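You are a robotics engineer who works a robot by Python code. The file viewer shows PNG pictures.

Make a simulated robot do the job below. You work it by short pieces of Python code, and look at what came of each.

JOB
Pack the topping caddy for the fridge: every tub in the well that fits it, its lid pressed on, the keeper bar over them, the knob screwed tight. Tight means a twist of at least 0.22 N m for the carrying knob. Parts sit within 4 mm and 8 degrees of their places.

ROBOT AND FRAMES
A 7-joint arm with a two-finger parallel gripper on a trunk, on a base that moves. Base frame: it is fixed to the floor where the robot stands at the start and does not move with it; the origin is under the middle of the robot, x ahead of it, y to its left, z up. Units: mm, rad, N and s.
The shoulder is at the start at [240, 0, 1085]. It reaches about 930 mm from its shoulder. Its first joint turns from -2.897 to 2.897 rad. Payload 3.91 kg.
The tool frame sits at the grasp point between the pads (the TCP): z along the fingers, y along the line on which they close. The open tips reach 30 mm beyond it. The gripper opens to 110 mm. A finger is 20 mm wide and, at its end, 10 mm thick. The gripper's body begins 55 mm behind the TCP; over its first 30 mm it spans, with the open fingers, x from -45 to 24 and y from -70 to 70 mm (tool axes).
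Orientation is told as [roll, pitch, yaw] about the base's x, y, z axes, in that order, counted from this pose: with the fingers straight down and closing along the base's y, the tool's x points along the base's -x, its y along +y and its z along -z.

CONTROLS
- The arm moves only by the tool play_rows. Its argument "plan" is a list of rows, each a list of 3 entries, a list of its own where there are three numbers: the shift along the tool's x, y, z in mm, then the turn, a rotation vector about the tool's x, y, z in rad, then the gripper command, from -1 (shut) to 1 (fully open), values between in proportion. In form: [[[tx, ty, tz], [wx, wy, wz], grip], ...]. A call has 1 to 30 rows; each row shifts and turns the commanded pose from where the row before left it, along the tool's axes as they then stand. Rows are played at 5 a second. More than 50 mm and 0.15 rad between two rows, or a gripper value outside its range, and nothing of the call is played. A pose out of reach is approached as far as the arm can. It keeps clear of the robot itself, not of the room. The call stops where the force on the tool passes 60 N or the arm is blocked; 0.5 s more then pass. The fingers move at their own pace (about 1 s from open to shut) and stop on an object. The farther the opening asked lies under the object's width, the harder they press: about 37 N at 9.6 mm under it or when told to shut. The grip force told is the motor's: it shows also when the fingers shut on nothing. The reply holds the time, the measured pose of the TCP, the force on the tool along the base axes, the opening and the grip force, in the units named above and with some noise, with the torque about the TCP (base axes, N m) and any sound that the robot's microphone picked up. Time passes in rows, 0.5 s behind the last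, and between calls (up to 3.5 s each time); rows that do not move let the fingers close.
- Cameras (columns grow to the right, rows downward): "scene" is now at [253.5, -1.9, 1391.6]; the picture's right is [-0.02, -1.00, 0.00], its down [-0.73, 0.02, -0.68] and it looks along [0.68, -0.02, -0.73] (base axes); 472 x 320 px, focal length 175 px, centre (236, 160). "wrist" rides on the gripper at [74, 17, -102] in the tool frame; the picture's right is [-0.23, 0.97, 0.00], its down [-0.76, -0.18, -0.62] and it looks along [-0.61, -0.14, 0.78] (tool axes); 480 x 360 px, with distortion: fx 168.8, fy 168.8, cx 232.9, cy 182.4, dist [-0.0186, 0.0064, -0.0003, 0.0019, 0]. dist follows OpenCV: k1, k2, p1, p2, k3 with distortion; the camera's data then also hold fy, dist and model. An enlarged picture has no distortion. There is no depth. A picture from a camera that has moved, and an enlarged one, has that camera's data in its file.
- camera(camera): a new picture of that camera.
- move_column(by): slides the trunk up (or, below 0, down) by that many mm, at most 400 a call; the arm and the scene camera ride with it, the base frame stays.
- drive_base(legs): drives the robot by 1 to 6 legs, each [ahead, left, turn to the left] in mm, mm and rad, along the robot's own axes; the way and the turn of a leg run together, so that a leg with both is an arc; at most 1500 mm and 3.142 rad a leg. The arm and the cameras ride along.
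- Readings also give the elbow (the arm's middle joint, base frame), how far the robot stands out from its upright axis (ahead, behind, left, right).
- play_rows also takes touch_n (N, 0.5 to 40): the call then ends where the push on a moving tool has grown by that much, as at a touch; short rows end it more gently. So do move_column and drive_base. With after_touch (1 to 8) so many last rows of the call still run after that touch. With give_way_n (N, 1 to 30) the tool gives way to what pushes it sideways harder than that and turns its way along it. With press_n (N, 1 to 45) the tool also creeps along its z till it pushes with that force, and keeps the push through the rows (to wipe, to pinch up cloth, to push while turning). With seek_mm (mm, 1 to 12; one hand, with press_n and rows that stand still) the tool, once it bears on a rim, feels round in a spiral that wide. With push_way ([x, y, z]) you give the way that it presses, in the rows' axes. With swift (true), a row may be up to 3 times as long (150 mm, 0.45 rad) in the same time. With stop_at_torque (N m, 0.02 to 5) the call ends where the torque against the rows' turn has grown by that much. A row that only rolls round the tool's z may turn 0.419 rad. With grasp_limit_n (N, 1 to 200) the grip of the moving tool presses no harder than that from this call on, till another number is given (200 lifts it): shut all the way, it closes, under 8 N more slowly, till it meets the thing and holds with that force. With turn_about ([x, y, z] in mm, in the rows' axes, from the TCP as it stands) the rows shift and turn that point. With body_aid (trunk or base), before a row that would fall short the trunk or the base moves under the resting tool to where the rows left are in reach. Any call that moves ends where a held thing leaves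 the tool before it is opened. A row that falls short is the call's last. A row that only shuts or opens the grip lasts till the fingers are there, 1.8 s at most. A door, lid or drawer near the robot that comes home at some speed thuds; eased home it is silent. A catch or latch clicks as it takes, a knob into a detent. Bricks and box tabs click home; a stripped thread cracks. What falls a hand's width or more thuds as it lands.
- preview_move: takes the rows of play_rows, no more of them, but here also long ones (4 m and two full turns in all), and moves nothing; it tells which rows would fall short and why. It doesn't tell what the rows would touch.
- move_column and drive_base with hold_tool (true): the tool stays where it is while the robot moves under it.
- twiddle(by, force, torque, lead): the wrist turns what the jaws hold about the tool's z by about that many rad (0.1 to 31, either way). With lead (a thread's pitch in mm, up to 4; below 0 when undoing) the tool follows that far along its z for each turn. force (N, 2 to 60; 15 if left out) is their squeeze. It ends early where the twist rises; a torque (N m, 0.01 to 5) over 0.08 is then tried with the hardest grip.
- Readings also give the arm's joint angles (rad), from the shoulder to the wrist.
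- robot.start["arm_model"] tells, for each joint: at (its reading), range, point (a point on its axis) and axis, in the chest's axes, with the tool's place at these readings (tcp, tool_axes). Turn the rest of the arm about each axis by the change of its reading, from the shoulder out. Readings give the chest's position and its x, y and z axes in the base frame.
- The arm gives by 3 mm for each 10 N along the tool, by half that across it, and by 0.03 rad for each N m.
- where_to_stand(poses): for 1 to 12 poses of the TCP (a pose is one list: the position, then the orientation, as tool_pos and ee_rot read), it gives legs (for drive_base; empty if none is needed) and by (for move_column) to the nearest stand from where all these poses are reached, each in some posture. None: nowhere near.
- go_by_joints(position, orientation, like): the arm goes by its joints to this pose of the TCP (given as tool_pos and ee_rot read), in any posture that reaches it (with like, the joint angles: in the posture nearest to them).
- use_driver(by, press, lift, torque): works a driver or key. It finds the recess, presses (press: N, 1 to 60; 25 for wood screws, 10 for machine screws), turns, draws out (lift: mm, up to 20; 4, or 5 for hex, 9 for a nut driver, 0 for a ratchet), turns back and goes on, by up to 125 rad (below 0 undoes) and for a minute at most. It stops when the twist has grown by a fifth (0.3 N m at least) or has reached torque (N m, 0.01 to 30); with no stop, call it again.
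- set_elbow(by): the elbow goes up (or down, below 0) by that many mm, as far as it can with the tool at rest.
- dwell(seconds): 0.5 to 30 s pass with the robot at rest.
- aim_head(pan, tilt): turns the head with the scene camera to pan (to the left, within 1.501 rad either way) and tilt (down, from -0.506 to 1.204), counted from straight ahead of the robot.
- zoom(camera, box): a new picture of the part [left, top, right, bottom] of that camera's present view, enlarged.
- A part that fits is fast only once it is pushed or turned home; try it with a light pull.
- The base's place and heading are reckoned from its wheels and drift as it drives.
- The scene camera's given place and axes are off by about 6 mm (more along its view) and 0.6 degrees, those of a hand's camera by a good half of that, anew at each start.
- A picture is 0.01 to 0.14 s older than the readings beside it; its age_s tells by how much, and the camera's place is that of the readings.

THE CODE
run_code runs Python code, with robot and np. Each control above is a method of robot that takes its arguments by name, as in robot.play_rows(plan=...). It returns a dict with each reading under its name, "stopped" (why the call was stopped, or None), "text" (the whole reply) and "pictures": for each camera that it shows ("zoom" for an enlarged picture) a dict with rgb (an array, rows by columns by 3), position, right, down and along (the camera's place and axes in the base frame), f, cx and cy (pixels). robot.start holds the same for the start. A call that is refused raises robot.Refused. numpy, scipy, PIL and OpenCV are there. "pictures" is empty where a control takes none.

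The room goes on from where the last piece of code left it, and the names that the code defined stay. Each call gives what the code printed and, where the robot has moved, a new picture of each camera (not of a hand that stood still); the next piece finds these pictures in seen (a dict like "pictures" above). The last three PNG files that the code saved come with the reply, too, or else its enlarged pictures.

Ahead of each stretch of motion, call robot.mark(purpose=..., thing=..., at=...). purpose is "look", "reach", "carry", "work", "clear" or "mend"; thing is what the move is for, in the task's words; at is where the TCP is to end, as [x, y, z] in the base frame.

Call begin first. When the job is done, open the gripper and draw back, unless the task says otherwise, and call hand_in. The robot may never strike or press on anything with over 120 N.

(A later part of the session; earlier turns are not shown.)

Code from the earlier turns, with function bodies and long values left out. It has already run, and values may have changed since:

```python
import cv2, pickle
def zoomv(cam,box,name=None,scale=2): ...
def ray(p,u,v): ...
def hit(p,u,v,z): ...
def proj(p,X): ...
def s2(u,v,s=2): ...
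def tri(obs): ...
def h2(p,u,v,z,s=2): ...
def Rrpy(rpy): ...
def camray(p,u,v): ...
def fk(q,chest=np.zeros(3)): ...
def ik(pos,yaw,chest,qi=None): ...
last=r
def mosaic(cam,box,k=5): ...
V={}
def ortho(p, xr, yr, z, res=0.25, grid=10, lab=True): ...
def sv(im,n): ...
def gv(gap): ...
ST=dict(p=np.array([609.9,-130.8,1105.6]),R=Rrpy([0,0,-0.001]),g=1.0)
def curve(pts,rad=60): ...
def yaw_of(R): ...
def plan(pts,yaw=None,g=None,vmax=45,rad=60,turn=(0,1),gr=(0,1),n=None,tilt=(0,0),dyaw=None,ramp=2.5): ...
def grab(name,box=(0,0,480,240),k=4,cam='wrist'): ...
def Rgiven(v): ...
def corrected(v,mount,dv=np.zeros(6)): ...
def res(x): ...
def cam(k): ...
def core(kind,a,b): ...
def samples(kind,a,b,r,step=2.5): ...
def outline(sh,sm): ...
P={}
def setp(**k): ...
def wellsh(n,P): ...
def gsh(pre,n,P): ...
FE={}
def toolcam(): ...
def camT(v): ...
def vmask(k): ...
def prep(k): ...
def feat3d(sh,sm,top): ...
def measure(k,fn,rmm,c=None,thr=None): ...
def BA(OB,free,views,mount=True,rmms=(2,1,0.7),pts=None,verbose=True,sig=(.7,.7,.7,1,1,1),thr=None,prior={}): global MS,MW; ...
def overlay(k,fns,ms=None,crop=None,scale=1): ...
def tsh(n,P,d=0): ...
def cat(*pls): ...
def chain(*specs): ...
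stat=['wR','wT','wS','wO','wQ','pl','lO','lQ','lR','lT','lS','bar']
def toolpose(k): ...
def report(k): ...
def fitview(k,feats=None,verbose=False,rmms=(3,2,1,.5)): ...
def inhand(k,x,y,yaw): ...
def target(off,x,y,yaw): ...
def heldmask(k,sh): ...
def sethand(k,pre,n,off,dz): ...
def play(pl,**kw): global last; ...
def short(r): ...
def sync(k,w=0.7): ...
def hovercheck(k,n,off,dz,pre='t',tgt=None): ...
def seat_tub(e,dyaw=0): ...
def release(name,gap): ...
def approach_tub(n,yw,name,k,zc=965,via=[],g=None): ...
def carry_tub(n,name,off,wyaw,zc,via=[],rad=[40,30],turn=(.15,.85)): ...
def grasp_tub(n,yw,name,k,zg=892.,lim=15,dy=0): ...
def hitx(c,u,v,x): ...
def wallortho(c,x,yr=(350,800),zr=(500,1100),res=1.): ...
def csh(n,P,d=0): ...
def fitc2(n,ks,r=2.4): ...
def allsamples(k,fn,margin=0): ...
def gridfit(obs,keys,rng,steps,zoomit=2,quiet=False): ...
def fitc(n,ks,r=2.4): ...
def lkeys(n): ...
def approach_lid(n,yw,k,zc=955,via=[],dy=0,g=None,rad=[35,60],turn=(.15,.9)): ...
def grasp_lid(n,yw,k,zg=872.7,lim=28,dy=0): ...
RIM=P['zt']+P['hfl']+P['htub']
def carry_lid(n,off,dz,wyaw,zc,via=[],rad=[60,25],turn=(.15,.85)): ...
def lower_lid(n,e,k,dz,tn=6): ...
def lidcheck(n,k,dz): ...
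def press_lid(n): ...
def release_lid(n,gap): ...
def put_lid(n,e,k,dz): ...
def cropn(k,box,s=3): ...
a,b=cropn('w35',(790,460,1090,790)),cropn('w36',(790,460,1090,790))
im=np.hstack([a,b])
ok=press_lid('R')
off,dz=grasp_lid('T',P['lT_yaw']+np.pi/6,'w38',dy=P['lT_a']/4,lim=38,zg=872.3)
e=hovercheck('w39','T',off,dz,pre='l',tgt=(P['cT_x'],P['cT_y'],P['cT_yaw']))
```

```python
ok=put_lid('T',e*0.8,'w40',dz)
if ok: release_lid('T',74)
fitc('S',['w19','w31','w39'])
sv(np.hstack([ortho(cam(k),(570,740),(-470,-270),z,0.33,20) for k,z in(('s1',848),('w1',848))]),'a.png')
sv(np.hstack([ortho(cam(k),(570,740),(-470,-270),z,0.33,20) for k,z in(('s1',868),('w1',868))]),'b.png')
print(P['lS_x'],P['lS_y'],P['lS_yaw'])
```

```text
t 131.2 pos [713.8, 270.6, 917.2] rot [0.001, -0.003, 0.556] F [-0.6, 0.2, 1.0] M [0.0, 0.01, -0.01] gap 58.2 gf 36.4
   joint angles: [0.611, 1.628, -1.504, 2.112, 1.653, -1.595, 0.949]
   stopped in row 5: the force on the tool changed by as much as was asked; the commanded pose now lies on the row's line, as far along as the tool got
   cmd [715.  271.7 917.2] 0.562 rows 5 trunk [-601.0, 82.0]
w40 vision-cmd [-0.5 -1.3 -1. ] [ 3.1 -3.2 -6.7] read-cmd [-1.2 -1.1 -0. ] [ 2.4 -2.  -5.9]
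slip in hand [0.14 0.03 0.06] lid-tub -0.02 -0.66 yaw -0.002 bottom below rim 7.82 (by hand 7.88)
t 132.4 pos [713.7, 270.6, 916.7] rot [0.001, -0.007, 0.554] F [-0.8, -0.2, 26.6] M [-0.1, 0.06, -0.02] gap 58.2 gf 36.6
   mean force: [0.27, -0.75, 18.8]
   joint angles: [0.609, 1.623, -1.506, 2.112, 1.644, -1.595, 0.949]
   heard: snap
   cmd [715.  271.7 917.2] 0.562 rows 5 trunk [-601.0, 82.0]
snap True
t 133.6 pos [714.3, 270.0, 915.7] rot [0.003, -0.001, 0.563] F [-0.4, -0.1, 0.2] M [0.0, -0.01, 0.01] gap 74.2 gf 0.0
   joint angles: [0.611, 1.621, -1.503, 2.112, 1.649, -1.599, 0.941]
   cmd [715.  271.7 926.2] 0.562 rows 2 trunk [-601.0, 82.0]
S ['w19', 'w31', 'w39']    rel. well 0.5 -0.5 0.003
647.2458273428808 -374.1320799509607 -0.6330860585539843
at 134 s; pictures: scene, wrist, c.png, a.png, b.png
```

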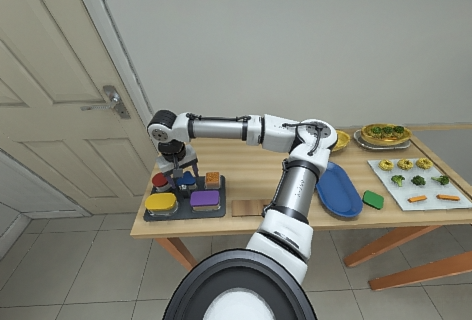

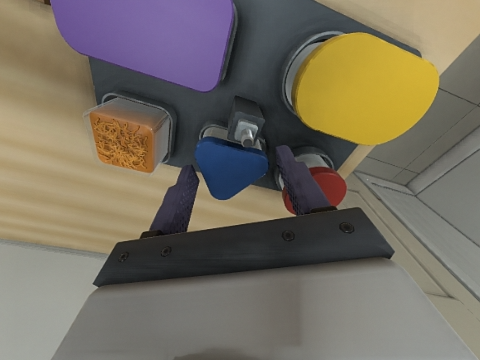

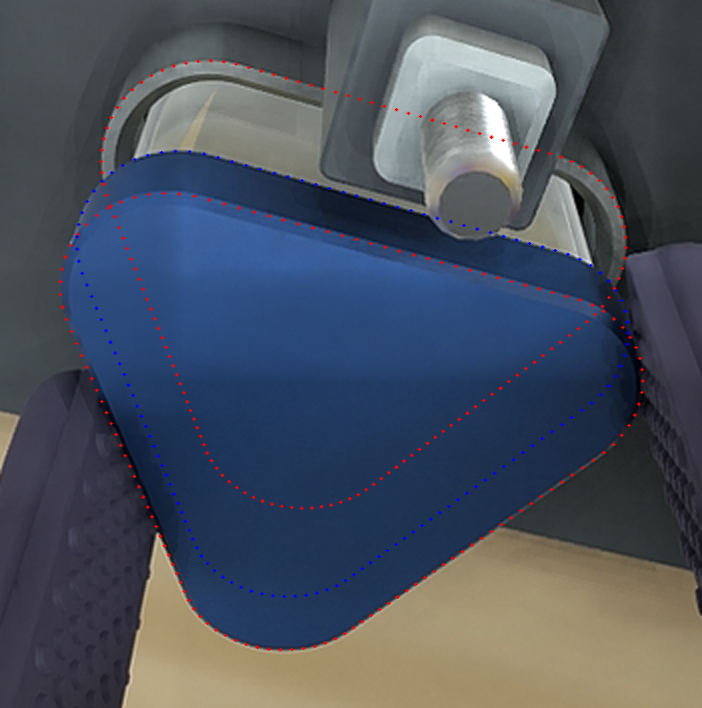

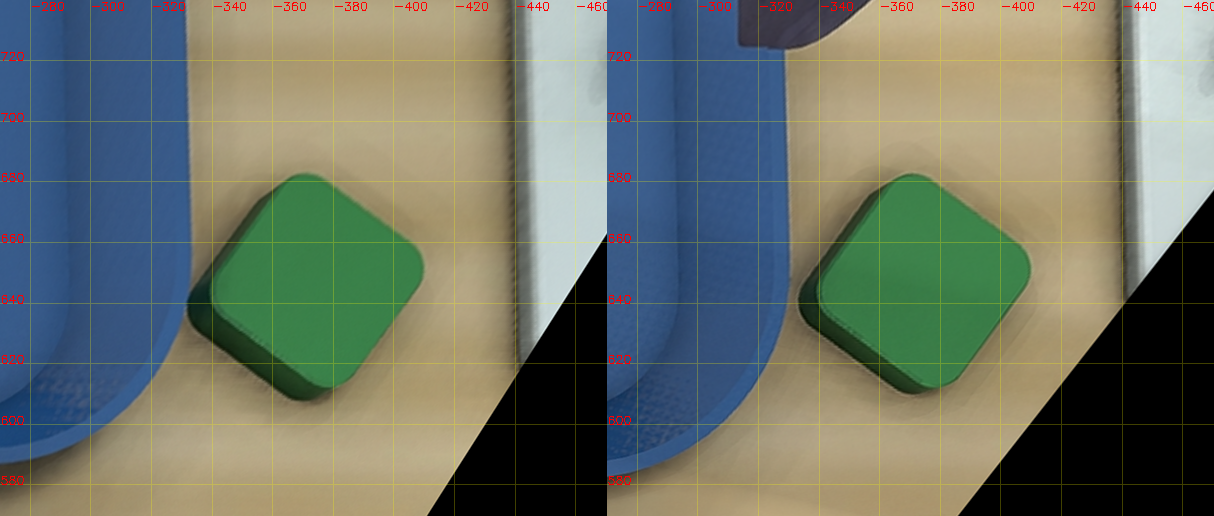

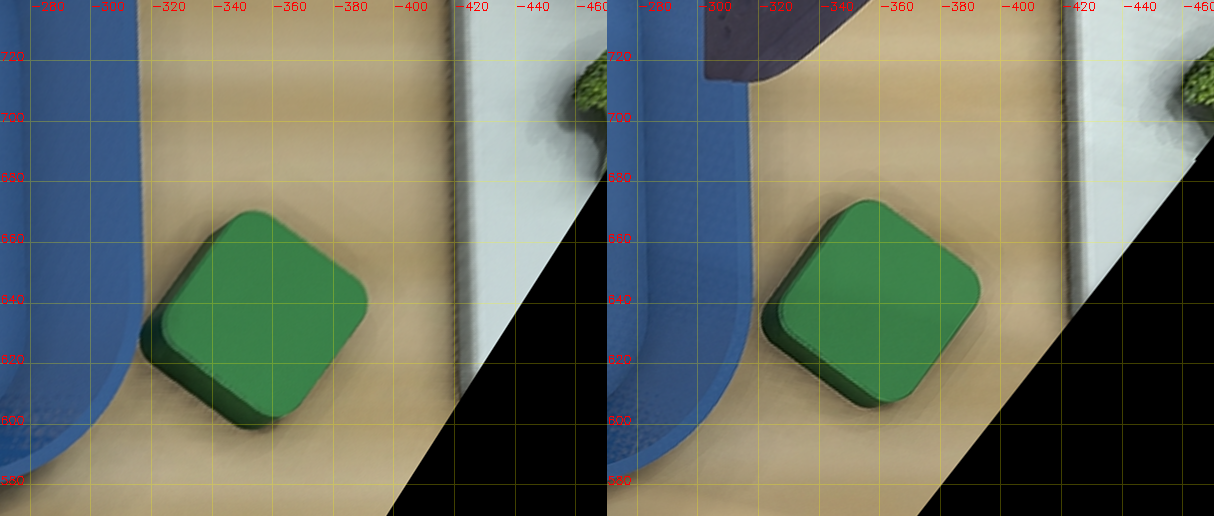

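```python
approach_lid('S',P['lS_yaw']+np.pi/2,'w41',zc=965,rad=[30,72])
```

```text
every row is in reach
t 138.1 pos [646.7, -374.5, 889.2] rot [0.0, 0.004, 0.939] F [-0.3, 0.1, -0.2] M [-0.03, 0.01, 0.0] gap 74.2 gf 0.1
   joint angles: [1.775, 1.552, -1.496, 1.58, 1.548, -1.648, -1.136]
   cmd [ 647.2 -374.1  890. ] 0.938 rows 20 trunk [-601.0, 82.0]

w41 [-0.34 -1.32 -0.69 -0.88  0.33 -0.3 ]
w41/lS:66,0.0
w41 vision-cmd [-0.1 -1.  -1. ] [-3.7 -0.7 -0.1] read-cmd [-0.5 -0.4 -0.8] [-3.2  2.4  1.3]
at 138 s; pictures: scene, wrist, a.png, b.png
```

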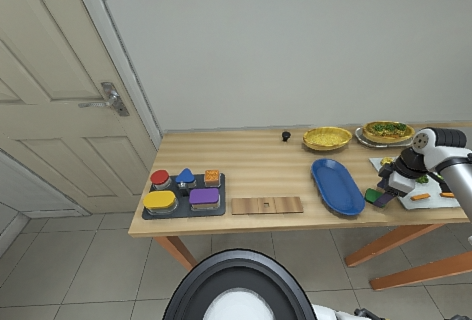

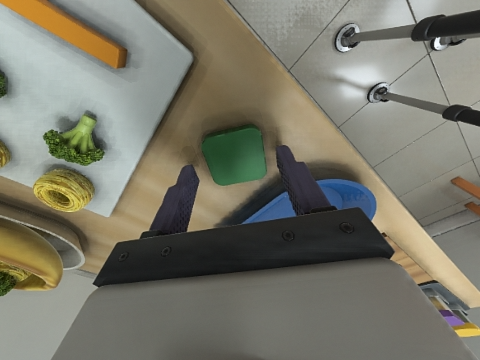

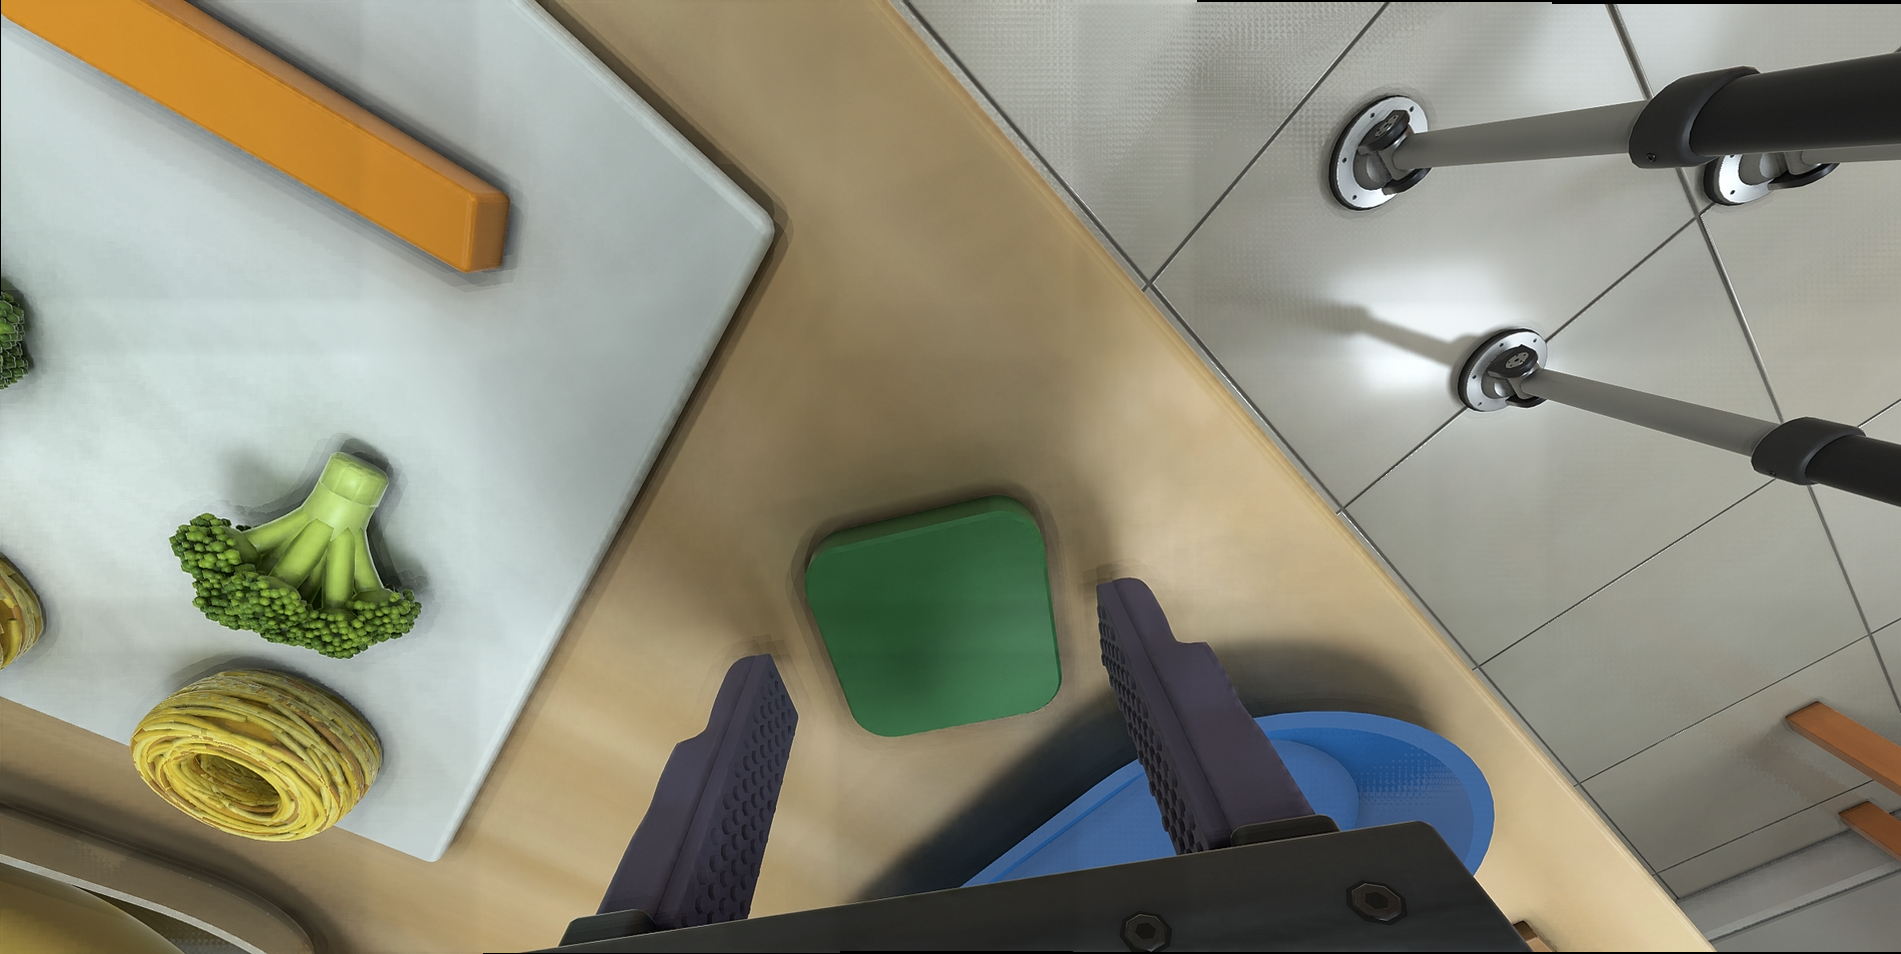

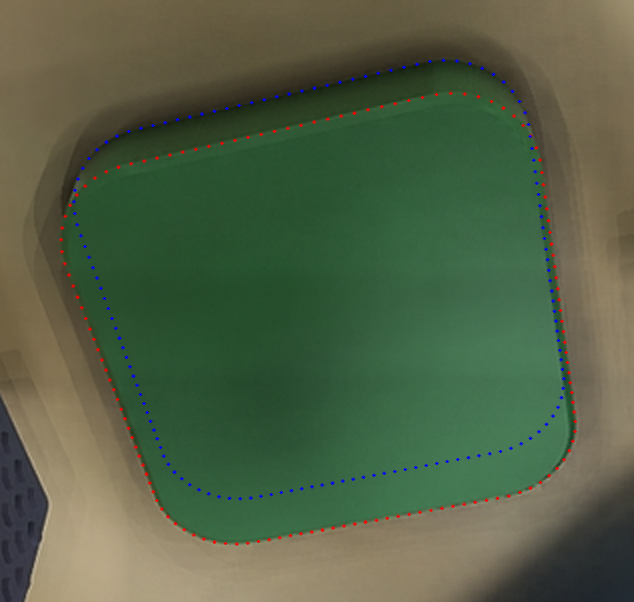

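```python
off,dz=grasp_lid('S',P['lS_yaw']+np.pi/2,'w42',lim=38,zg=872.7)
assert 53<last['finger_gap']<59
carry_lid('S',off,dz,P['cS_yaw'],955,rad=[50,22],turn=(.15,.85))
e=hovercheck('w43','S',off,dz,pre='l',tgt=(P['cS_x'],P['cS_y'],P['cS_yaw']))
```

```text
t 139.3 pos [646.2, -373.8, 871.4] rot [0.0, 0.004, 0.937] F [-0.1, 0.0, -0.4] M [0.02, 0.01, 0.0] gap 74.2 gf 0.0
   joint angles: [1.778, 1.524, -1.513, 1.587, 1.52, -1.628, -1.134]
   cmd [ 647.2 -374.1  872.7] 0.938 rows 3 trunk [-587.0, 95.0]
t 140.3 pos [646.1, -373.8, 871.5] rot [0.0, 0.004, 0.937] F [-0.6, 0.1, -0.3] M [0.02, 0.02, 0.0] gap 55.6 gf 36.6
   mean force: [0.21, 0.24, -0.13]
   joint angles: [1.78, 1.524, -1.513, 1.587, 1.52, -1.628, -1.134]
   cmd [ 647.2 -374.1  872.7] 0.938 rows 1 trunk [-587.0, 95.0]
no view fit need at least one array to concatenate
{'lS_x': 647.112, 'lS_y': -373.732, 'lS_yaw': -0.636}
lS_x 647.0(0.2), lS_y -373.7(0.2), lS_yaw -0.634(0.008), lz 0.1(0.3)
w42/lh:46,0.1
lid bottom below TCP 32.68
in hand: offset [0.37 0.1 ] yaw -1.5719
every row is in reach
t 144.3 pos [721.2, 176.3, 934.9] rot [0.002, 0.005, 1.613] F [-0.7, 0.7, -0.6] M [-0.01, 0.03, 0.0] gap 55.6 gf 36.6
   joint angles: [0.878, 1.693, -1.452, 2.176, 1.738, -1.6, -0.304]
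   cmd [724.6 176.3 932.7] 1.614 rows 18 trunk [-595.0, 87.0]

w43 [-0.4   0.18 -0.    1.33 -1.16 -0.47]
w43/wT:24,0.2 w43/wS:32,0.2 w43/wQ:41,0.2 w43/pl:111,0.1 w43/bar:21,0.3
w43 vision-cmd [-2.3 -0.1  1.3] [-3.  -0.1  0.1] read-cmd [-3.4  0.   2.2] [-5.1  1.8 -0.5]
error to place [-2.326 -0.146  0.   ] bottom z 901.3
at 144 s; pictures: scene, wrist, b.png, c.png, a.png
```

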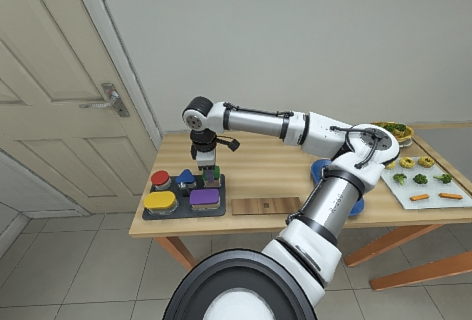

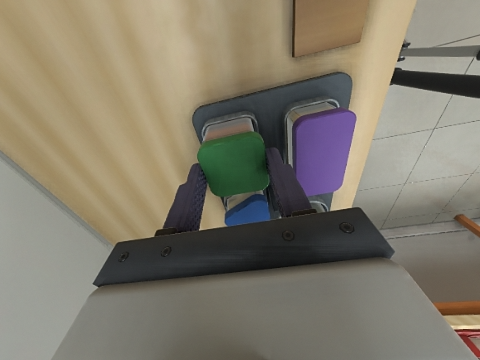

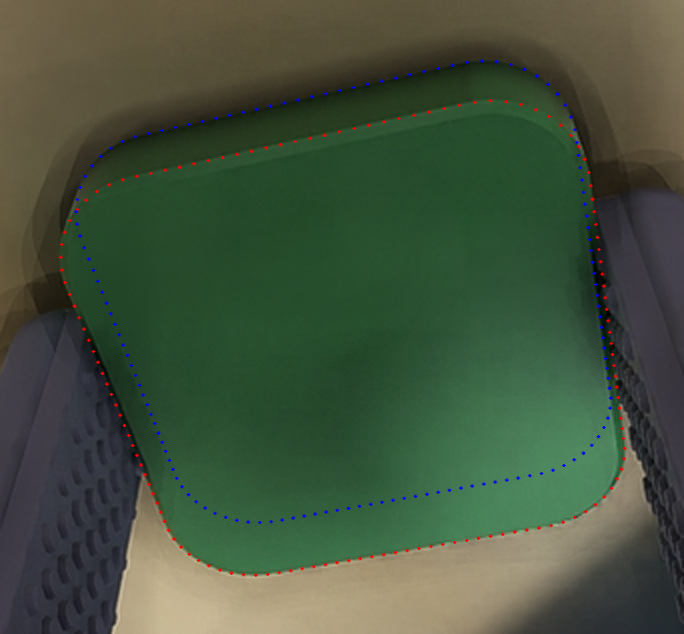

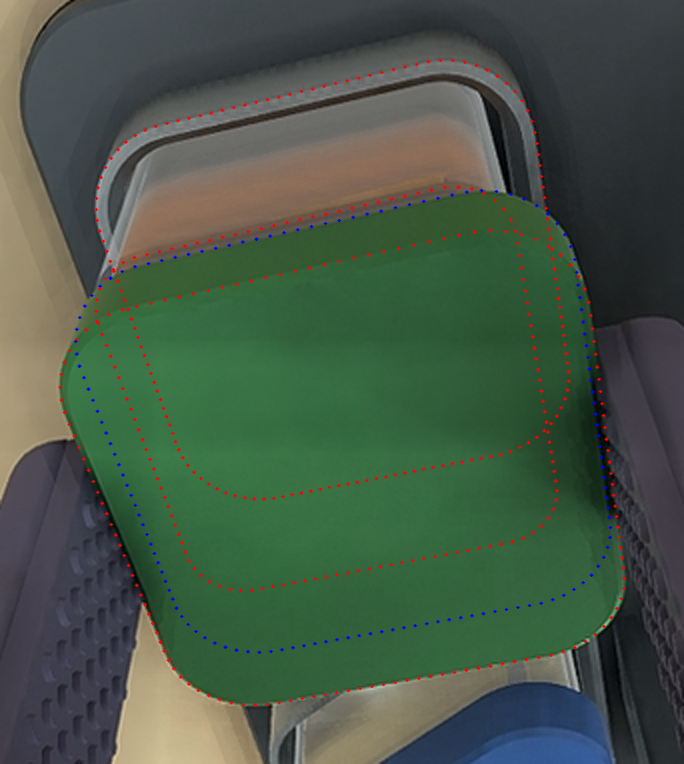

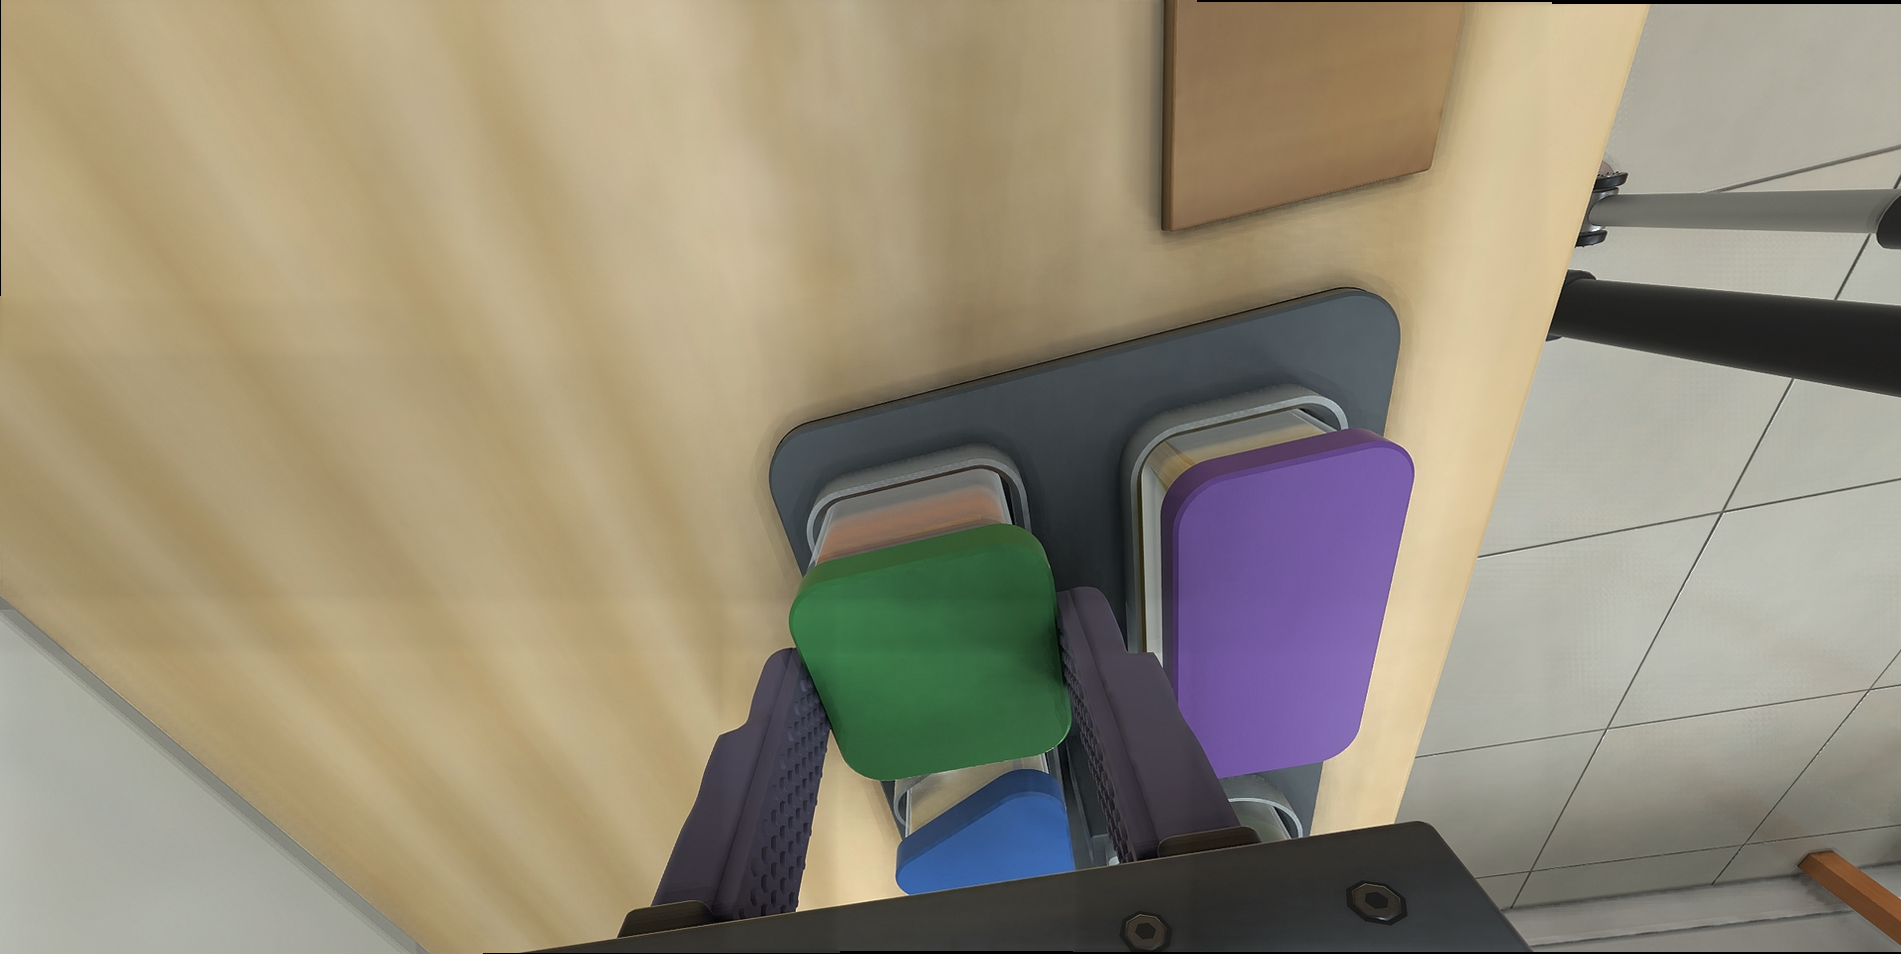

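```python
ok=put_lid('S',e*0.85,'w44',dz)
if ok: release_lid('S',74)
```

```text
t 146.1 pos [724.6, 175.9, 916.6] rot [0.002, 0.005, 1.613] F [-1.2, -0.7, 0.0] M [-0.02, 0.05, -0.01] gap 55.6 gf 36.4
   joint angles: [0.873, 1.665, -1.491, 2.175, 1.695, -1.587, -0.307]
   heard: snap
   stopped in row 5: the force on the tool changed by as much as was asked; the commanded pose now lies on the row's line, as far along as the tool got
   cmd [726.5 176.4 916.6] 1.613 rows 5 trunk [-591.0, 91.0]
w44 vision-cmd [-1.2 -0.4 -0.1] [-2.6 -0.7  0.4] read-cmd [-1.9 -0.5 -0. ] [-5.1  1.8 -0.4]
slip in hand [-0.07 -0.02  0.17] lid-tub 0.66 -0.26 yaw 0.002 bottom below rim 7.08 (by hand 7.24)
t 147.2 pos [724.6, 175.9, 916.4] rot [0.0, 0.003, 1.613] F [-4.6, -0.5, 22.7] M [-0.01, 0.11, -0.02] gap 55.6 gf 36.9
   mean force: [-3.38, -1.06, 19.5]
   joint angles: [0.873, 1.662, -1.491, 2.173, 1.691, -1.588, -0.309]
   cmd [726.5 176.4 916.6] 1.613 rows 5 trunk [-591.0, 91.0]
snap True
t 148.2 pos [724.7, 175.9, 916.5] rot [0.0, 0.003, 1.612] F [0.1, 0.0, 0.3] M [0.02, 0.01, 0.0] gap 73.7 gf 0.0
   joint angles: [0.874, 1.662, -1.487, 2.176, 1.691, -1.59, -0.305]
   cmd [726.5 176.4 925.6] 1.613 rows 2 trunk [-591.0, 91.0]
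at 148 s; pictures: scene, wrist, c.png
```

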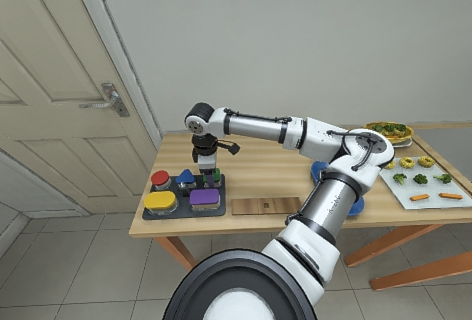

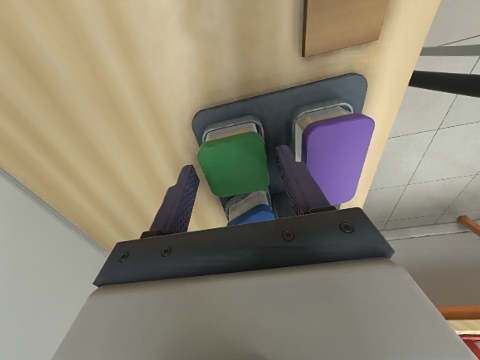

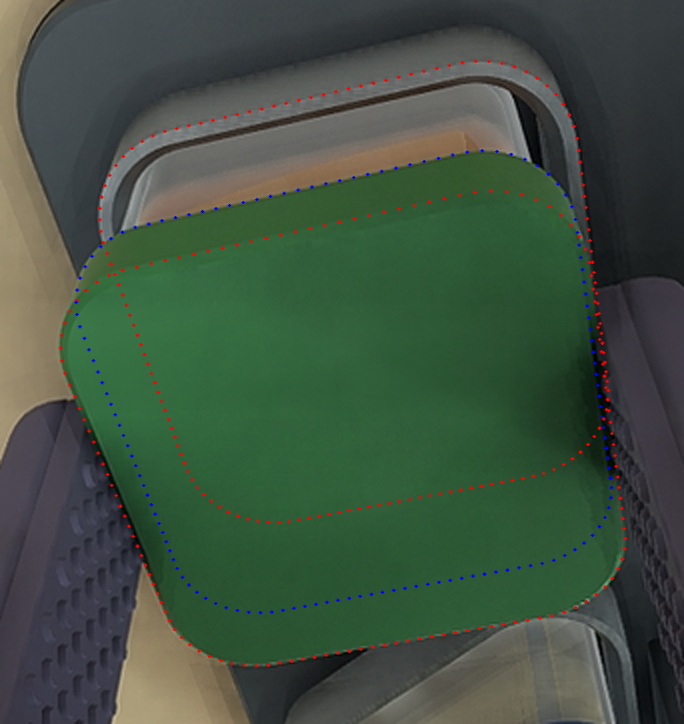

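```python
setp(po_x=P['pl_x'],po_y=P['pl_y'],po_z=895.,po_a=10.,bo_a=5.,bo_r=2.5,bo_z=902.,st_r=3.3,st_z=917.,ho_a=8.5)
FE['post']=(lambda P:('rect',P['po_a'],P['po_a'],1.,P['po_x'],P['po_y'],P['cyaw'],P['po_z'],None),'any')
FE['boss']=(lambda P:('rect',P['bo_a'],P['bo_a'],P['bo_r'],P['po_x'],P['po_y'],P['cyaw'],P['bo_z'],None),'rim')
FE['stud']=(lambda P:('rect',0,0,P['st_r'],P['po_x'],P['po_y'],P['cyaw'],P['st_z'],None),'any')
ks=['w11','w14','w19','w22','w23','w26','w35','w39','w40','w13']
for k in ks: V[k]['hide']=V[k].get('hide',[])
X,r_=tri([(cam(k),*uv) for k,uv in dict(w11=(1808,694),w14=(1775,859),w19=(970,533),w22=(555,427),w23=(479,458),w26=(594,422),w35=(1114,39),w39=(978,528)).items()]);print(X,r_)
setp(po_x=X[0],po_y=X[1],st_z=X[2])
gridfit([(k,'boss') for k in ks],['bo_z','bo_a'],[4,1.5],[.4,.25])
gridfit([(k,'post') for k in ks],['po_z','po_a'],[3,1.5],[.4,.25])
gridfit([(k,'boss') for k in ks],['po_x','po_y','bo_z','bo_a','bo_r'],[.6,.6,.6,.6,.6],[.3,.3,.3,.3,.3],zoomit=1)
def tile(ims,h=420): return np.hstack([cv2.resize(i,(int(i.shape[1]*h/i.shape[0]),h),interpolation=cv2.INTER_CUBIC) for i in ims])
sv(tile([overlay(k,['post','boss','stud'],crop=True,scale=3) for k in('w11','w23','w40','w35')]),'a.png')
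# thread pitch along the stud, from a side view
c=cam('w11');zs=np.arange(900,919,0.05);d=c['position'][:2]-X[:2];d/=np.linalg.norm(d);tn=np.array([-d[1],d[0]])
an=np.arange(-70,71,1)*np.pi/180
G=np.array([[np.r_[X[:2]+4*(d*np.cos(a)+tn*np.sin(a)),z] for a in an] for z in zs[::-1]])
uv=proj(c,G.reshape(-1,3)).astype(np.float32).reshape(len(zs),len(an),2)-.5
im=cv2.remap(V['w11']['rgb'],uv[...,0],uv[...,1],cv2.INTER_CUBIC);sv(cv2.resize(im,None,fx=2,fy=2),'b.png')
pr=im[60:320,40:100].astype(float).mean((1,2));pr-=np.polyval(np.polyfit(np.arange(len(pr)),pr,3),np.arange(len(pr)))
ps=np.arange(0.7,3,0.01);print('pitch',ps[np.argmax([abs((pr*np.exp(2j*np.pi*np.arange(len(pr))*.05/p_)).sum()) for p_ in ps])])
sv(np.hstack([ortho(cam(k),(610,648),(-25,13),P['zt']+7.3,0.08,2,lab=False) for k in('s1','w1','w2')]),'c.png');print(P['bar_x'],P['bar_y'],P['bar_yaw'],P['bar_a'],P['bar_b'],P['hbar'])
```

```text
[676.62281624 265.2740126  917.26527495] [array([-0.8, -0.1]), array([1.6, 0.7]), array([1.8, 0.1]), array([ 0.4, -2.2]), array([ 0.2, -0.9]), array([-0.6, -1.4]), array([-1.3,  2.5]), array([-0.2,  1.3])]
{'bo_z': 901.2, 'bo_a': 4.5}
{'po_z': 895.2, 'po_a': 10.0}
{'po_x': 676.623, 'po_y': 265.274, 'bo_z': 901.2, 'bo_a': 4.5, 'bo_r': 2.5}
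pitch 1.2600000000000005
628.0784885724335 -5.949887159642989 0.009059388369756413 28.07369274666907 115.13862041695249 7.293722492347227
at 148 s; pictures: a.png, b.png, c.png
```

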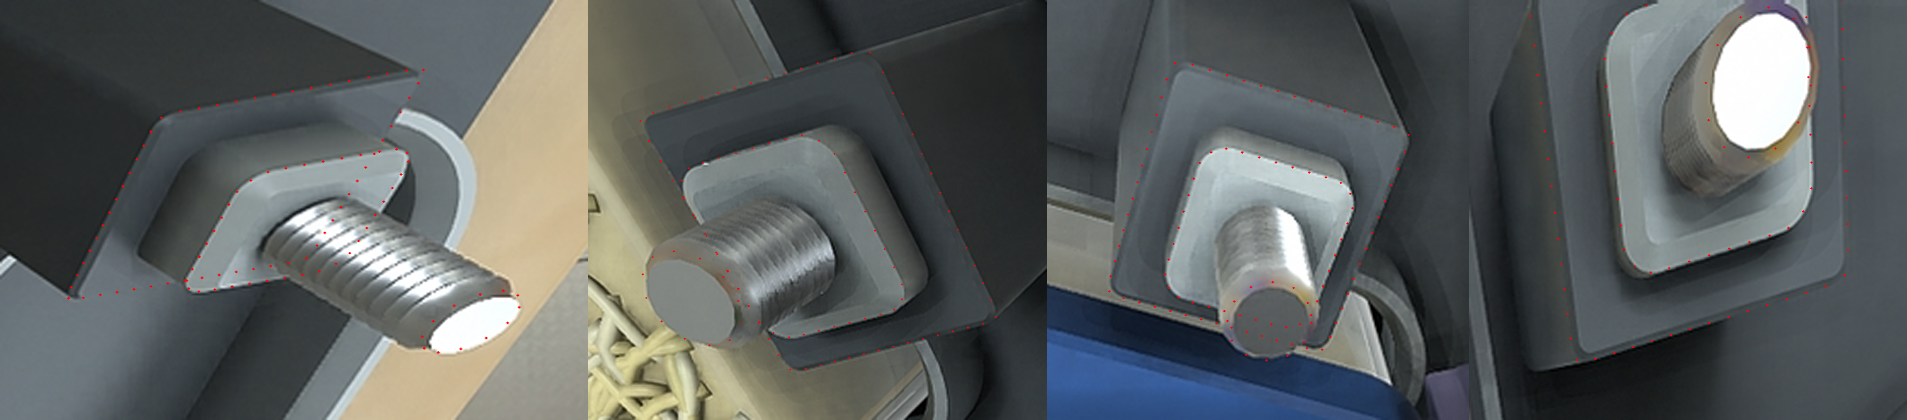

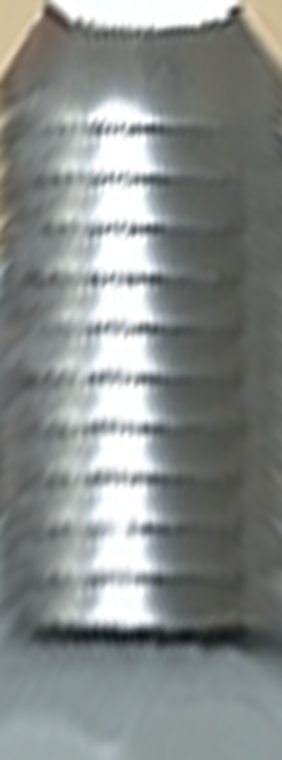

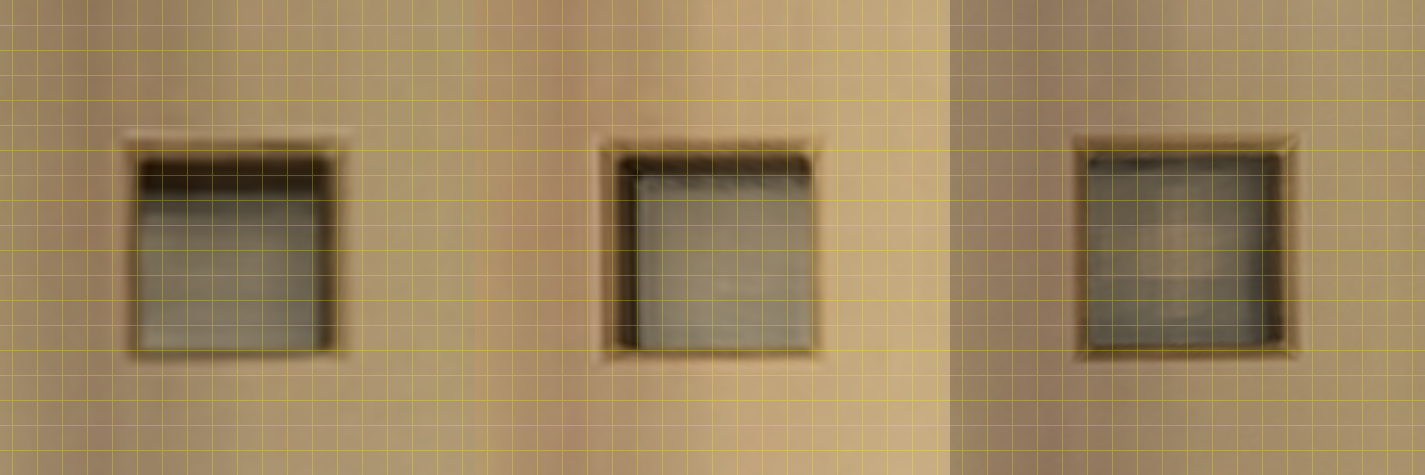

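```python
x0,y0=ST['p'][:2];x,y,yw=P['bar_x'],P['bar_y'],P['bar_yaw']+np.pi/2
robot.mark(purpose='reach',thing='keeper bar',at=[x,y,872])
pl=plan([[x0,y0,950],[x,y,950],[x,y,887]],yaw=yw,vmax=42,rad=[25,58])
t=robot.preview_move(plan=pl[0])['text'];print(t);assert t.startswith('every')
play(pl)
FE['hole']=(lambda P:('rect',P['ho_a'],P['ho_a'],0,P['bar_x'],P['bar_y'],P['bar_yaw'],P['zt']+P['hbar']+.5,None),'any')
P['ho_a']=8.9
sv(grab('w45')['rgb'],'a.png')
fitview('w45',verbose=True);sync('w45')
sv(overlay('w45',['bar','hole','pl']),'a.png')
```

```text
every row is in reach
t 150.5 pos [625.4, -5.7, 887.9] rot [0.001, 0.002, 1.579] F [0.1, 0.0, 0.0] M [0.02, -0.01, -0.01] gap 73.7 gf 0.1
   joint angles: [1.56, 1.518, -1.529, 2.478, 1.571, -1.641, -0.661]
   cmd [628.1  -5.9 887. ] 1.58 rows 9 trunk [-599.0, 83.0]

w45 [ 0.53  0.12 -1.74 -0.54 -0.05  1.06]
w45/bar:89,0.1
w45 vision-cmd [-1.5  0.1 -0. ] [-2.1  1.1  0.1] read-cmd [-2.7  0.2  0.9] [-2.   1.  -0.9]
at 151 s; pictures: scene, wrist, a.png
```

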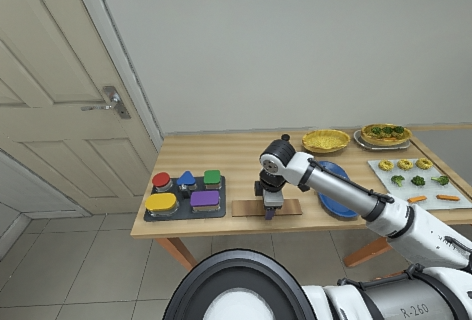

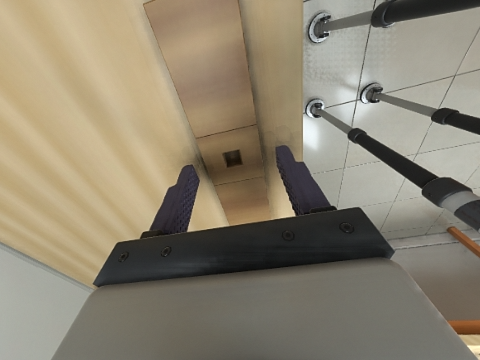

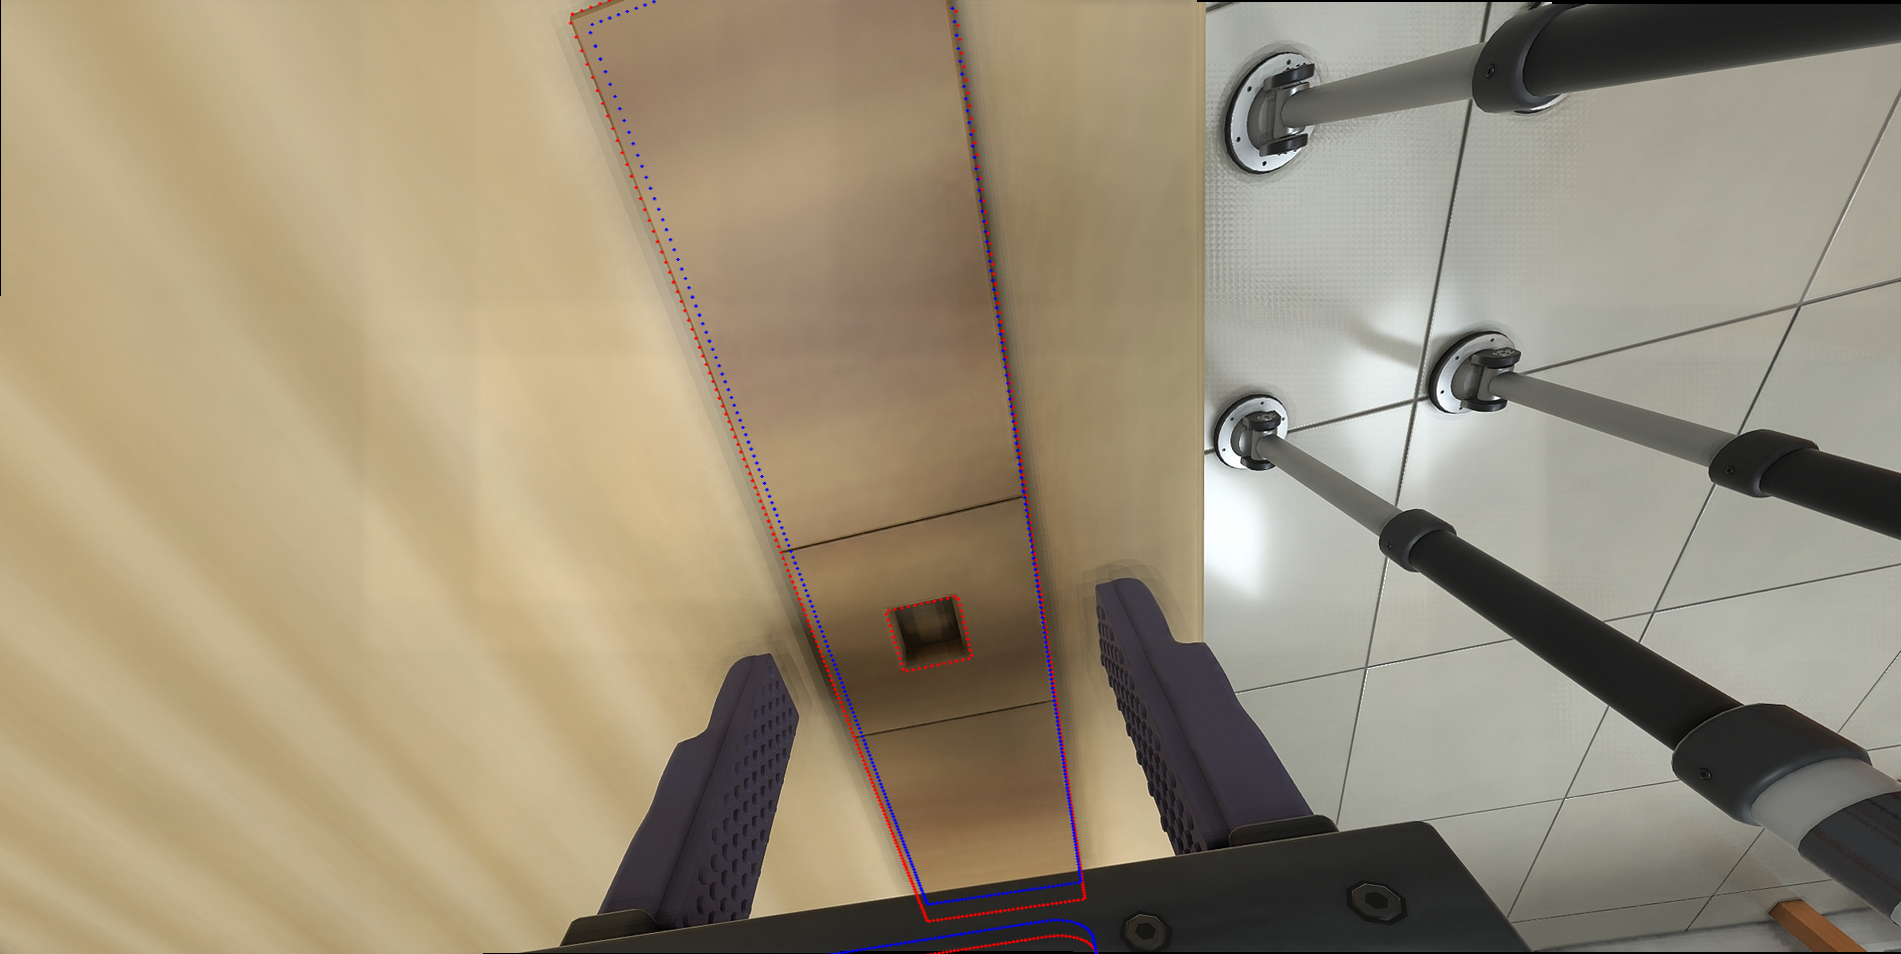

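```python
x,y,yw=P['bar_x'],P['bar_y'],P['bar_yaw']+np.pi/2
r=play(plan([[x,y,881],[x,y,871.8]],yaw=yw,n=3,rad=3,turn=(0,.4)),touch_n=5)
assert not r['stopped']
r=play(chain(dict(grip=-1)),grasp_limit_n=38)
assert 53<r['finger_gap']<59
grab('w46');stat.remove('bar');P['bz']=0.
FE['barh']=(lambda P:('rect',P['bar_a'],P['bar_b'],0,P['bar_x'],P['bar_y'],P['bar_yaw'],P['zt']+P['bz']+P['hbar'],P['zt']+P['bz']),'dark')
FE['holeh']=(lambda P:('rect',P['ho_a'],P['ho_a'],0,P['bar_x'],P['bar_y'],P['bar_yaw'],P['zt']+P['bz']+P['hbar']+.5,None),'any')
gridfit([('w46','barh'),('w46','holeh')],['bar_x','bar_y','bz'],[2.4,2.4,2.4],[.4,.4,.4])
BA([('w46','barh'),('w46','holeh')],['bar_x','bar_y','bar_yaw','bz'],[],mount=False,rmms=(.6,.4))
off=inhand('w46',P['bar_x'],P['bar_y'],P['bar_yaw']);dz=toolpose('w46')[0][2]-P['zt']-P['bz'];print('dz',dz)
sv(overlay('w46',['barh','holeh'],crop=[700,400,1200,850],scale=2),'b.png')
x,y,yw=target(off,P['po_x'],P['po_y'],P['cyaw'])
robot.mark(purpose='carry',thing='keeper bar',at=[x,y,P['po_z']+dz])
pl=plan([[ST['p'][0],ST['p'][1],974],[x,y,974],[x,y,P['st_z']+dz+6]],yaw=yw,vmax=38,rad=[50,14],turn=(.3,.85))
t=robot.preview_move(plan=pl[0])['text'];print(t);assert t.startswith('every')
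play(pl)
sv(grab('w47')['rgb'],'a.png')
```

```text
t 151.6 pos [628.8, -6.3, 871.6] rot [0.001, 0.002, 1.579] F [-0.3, 0.0, 1.0] M [-0.01, 0.06, -0.05] gap 73.7 gf 0.0
   joint angles: [1.56, 1.497, -1.58, 2.47, 1.518, -1.625, -0.67]
   cmd [628.1  -5.9 871.8] 1.58 rows 3 trunk [-599.0, 83.0]
t 152.8 pos [628.8, -6.3, 871.6] rot [0.001, 0.002, 1.579] F [-0.3, 0.1, 0.2] M [0.02, 0.04, 0.02] gap 54.8 gf 36.9
   mean force: [0.09, -0.05, 0.14]
   joint angles: [1.56, 1.497, -1.58, 2.47, 1.518, -1.625, -0.67]
   cmd [628.1  -5.9 871.8] 1.58 rows 1 trunk [-599.0, 83.0]
{'bar_x': 627.678, 'bar_y': -7.417, 'bz': 1.6}
bar_x 627.8(0.1), bar_y -7.1(0.2), bar_yaw 0.010(0.001), bz 1.1(0.2)
w46/barh:77,0.1 w46/holeh:21,1.2
in hand: offset [0.71 0.41] yaw -1.5701
dz 32.40924806389067
every row is in reach
t 155.7 pos [677.7, 264.4, 955.1] rot [-0.003, -0.003, 1.605] F [-0.8, 0.6, -1.3] M [0.0, 0.03, 0.0] gap 54.8 gf 37.0
   joint angles: [0.654, 1.773, -1.459, 2.213, 1.798, -1.534, -0.037]
   cmd [677.1 264.6 955.7] 1.608 rows 12 trunk [-599.0, 83.0]
at 156 s; pictures: scene, wrist, b.png, a.png
```

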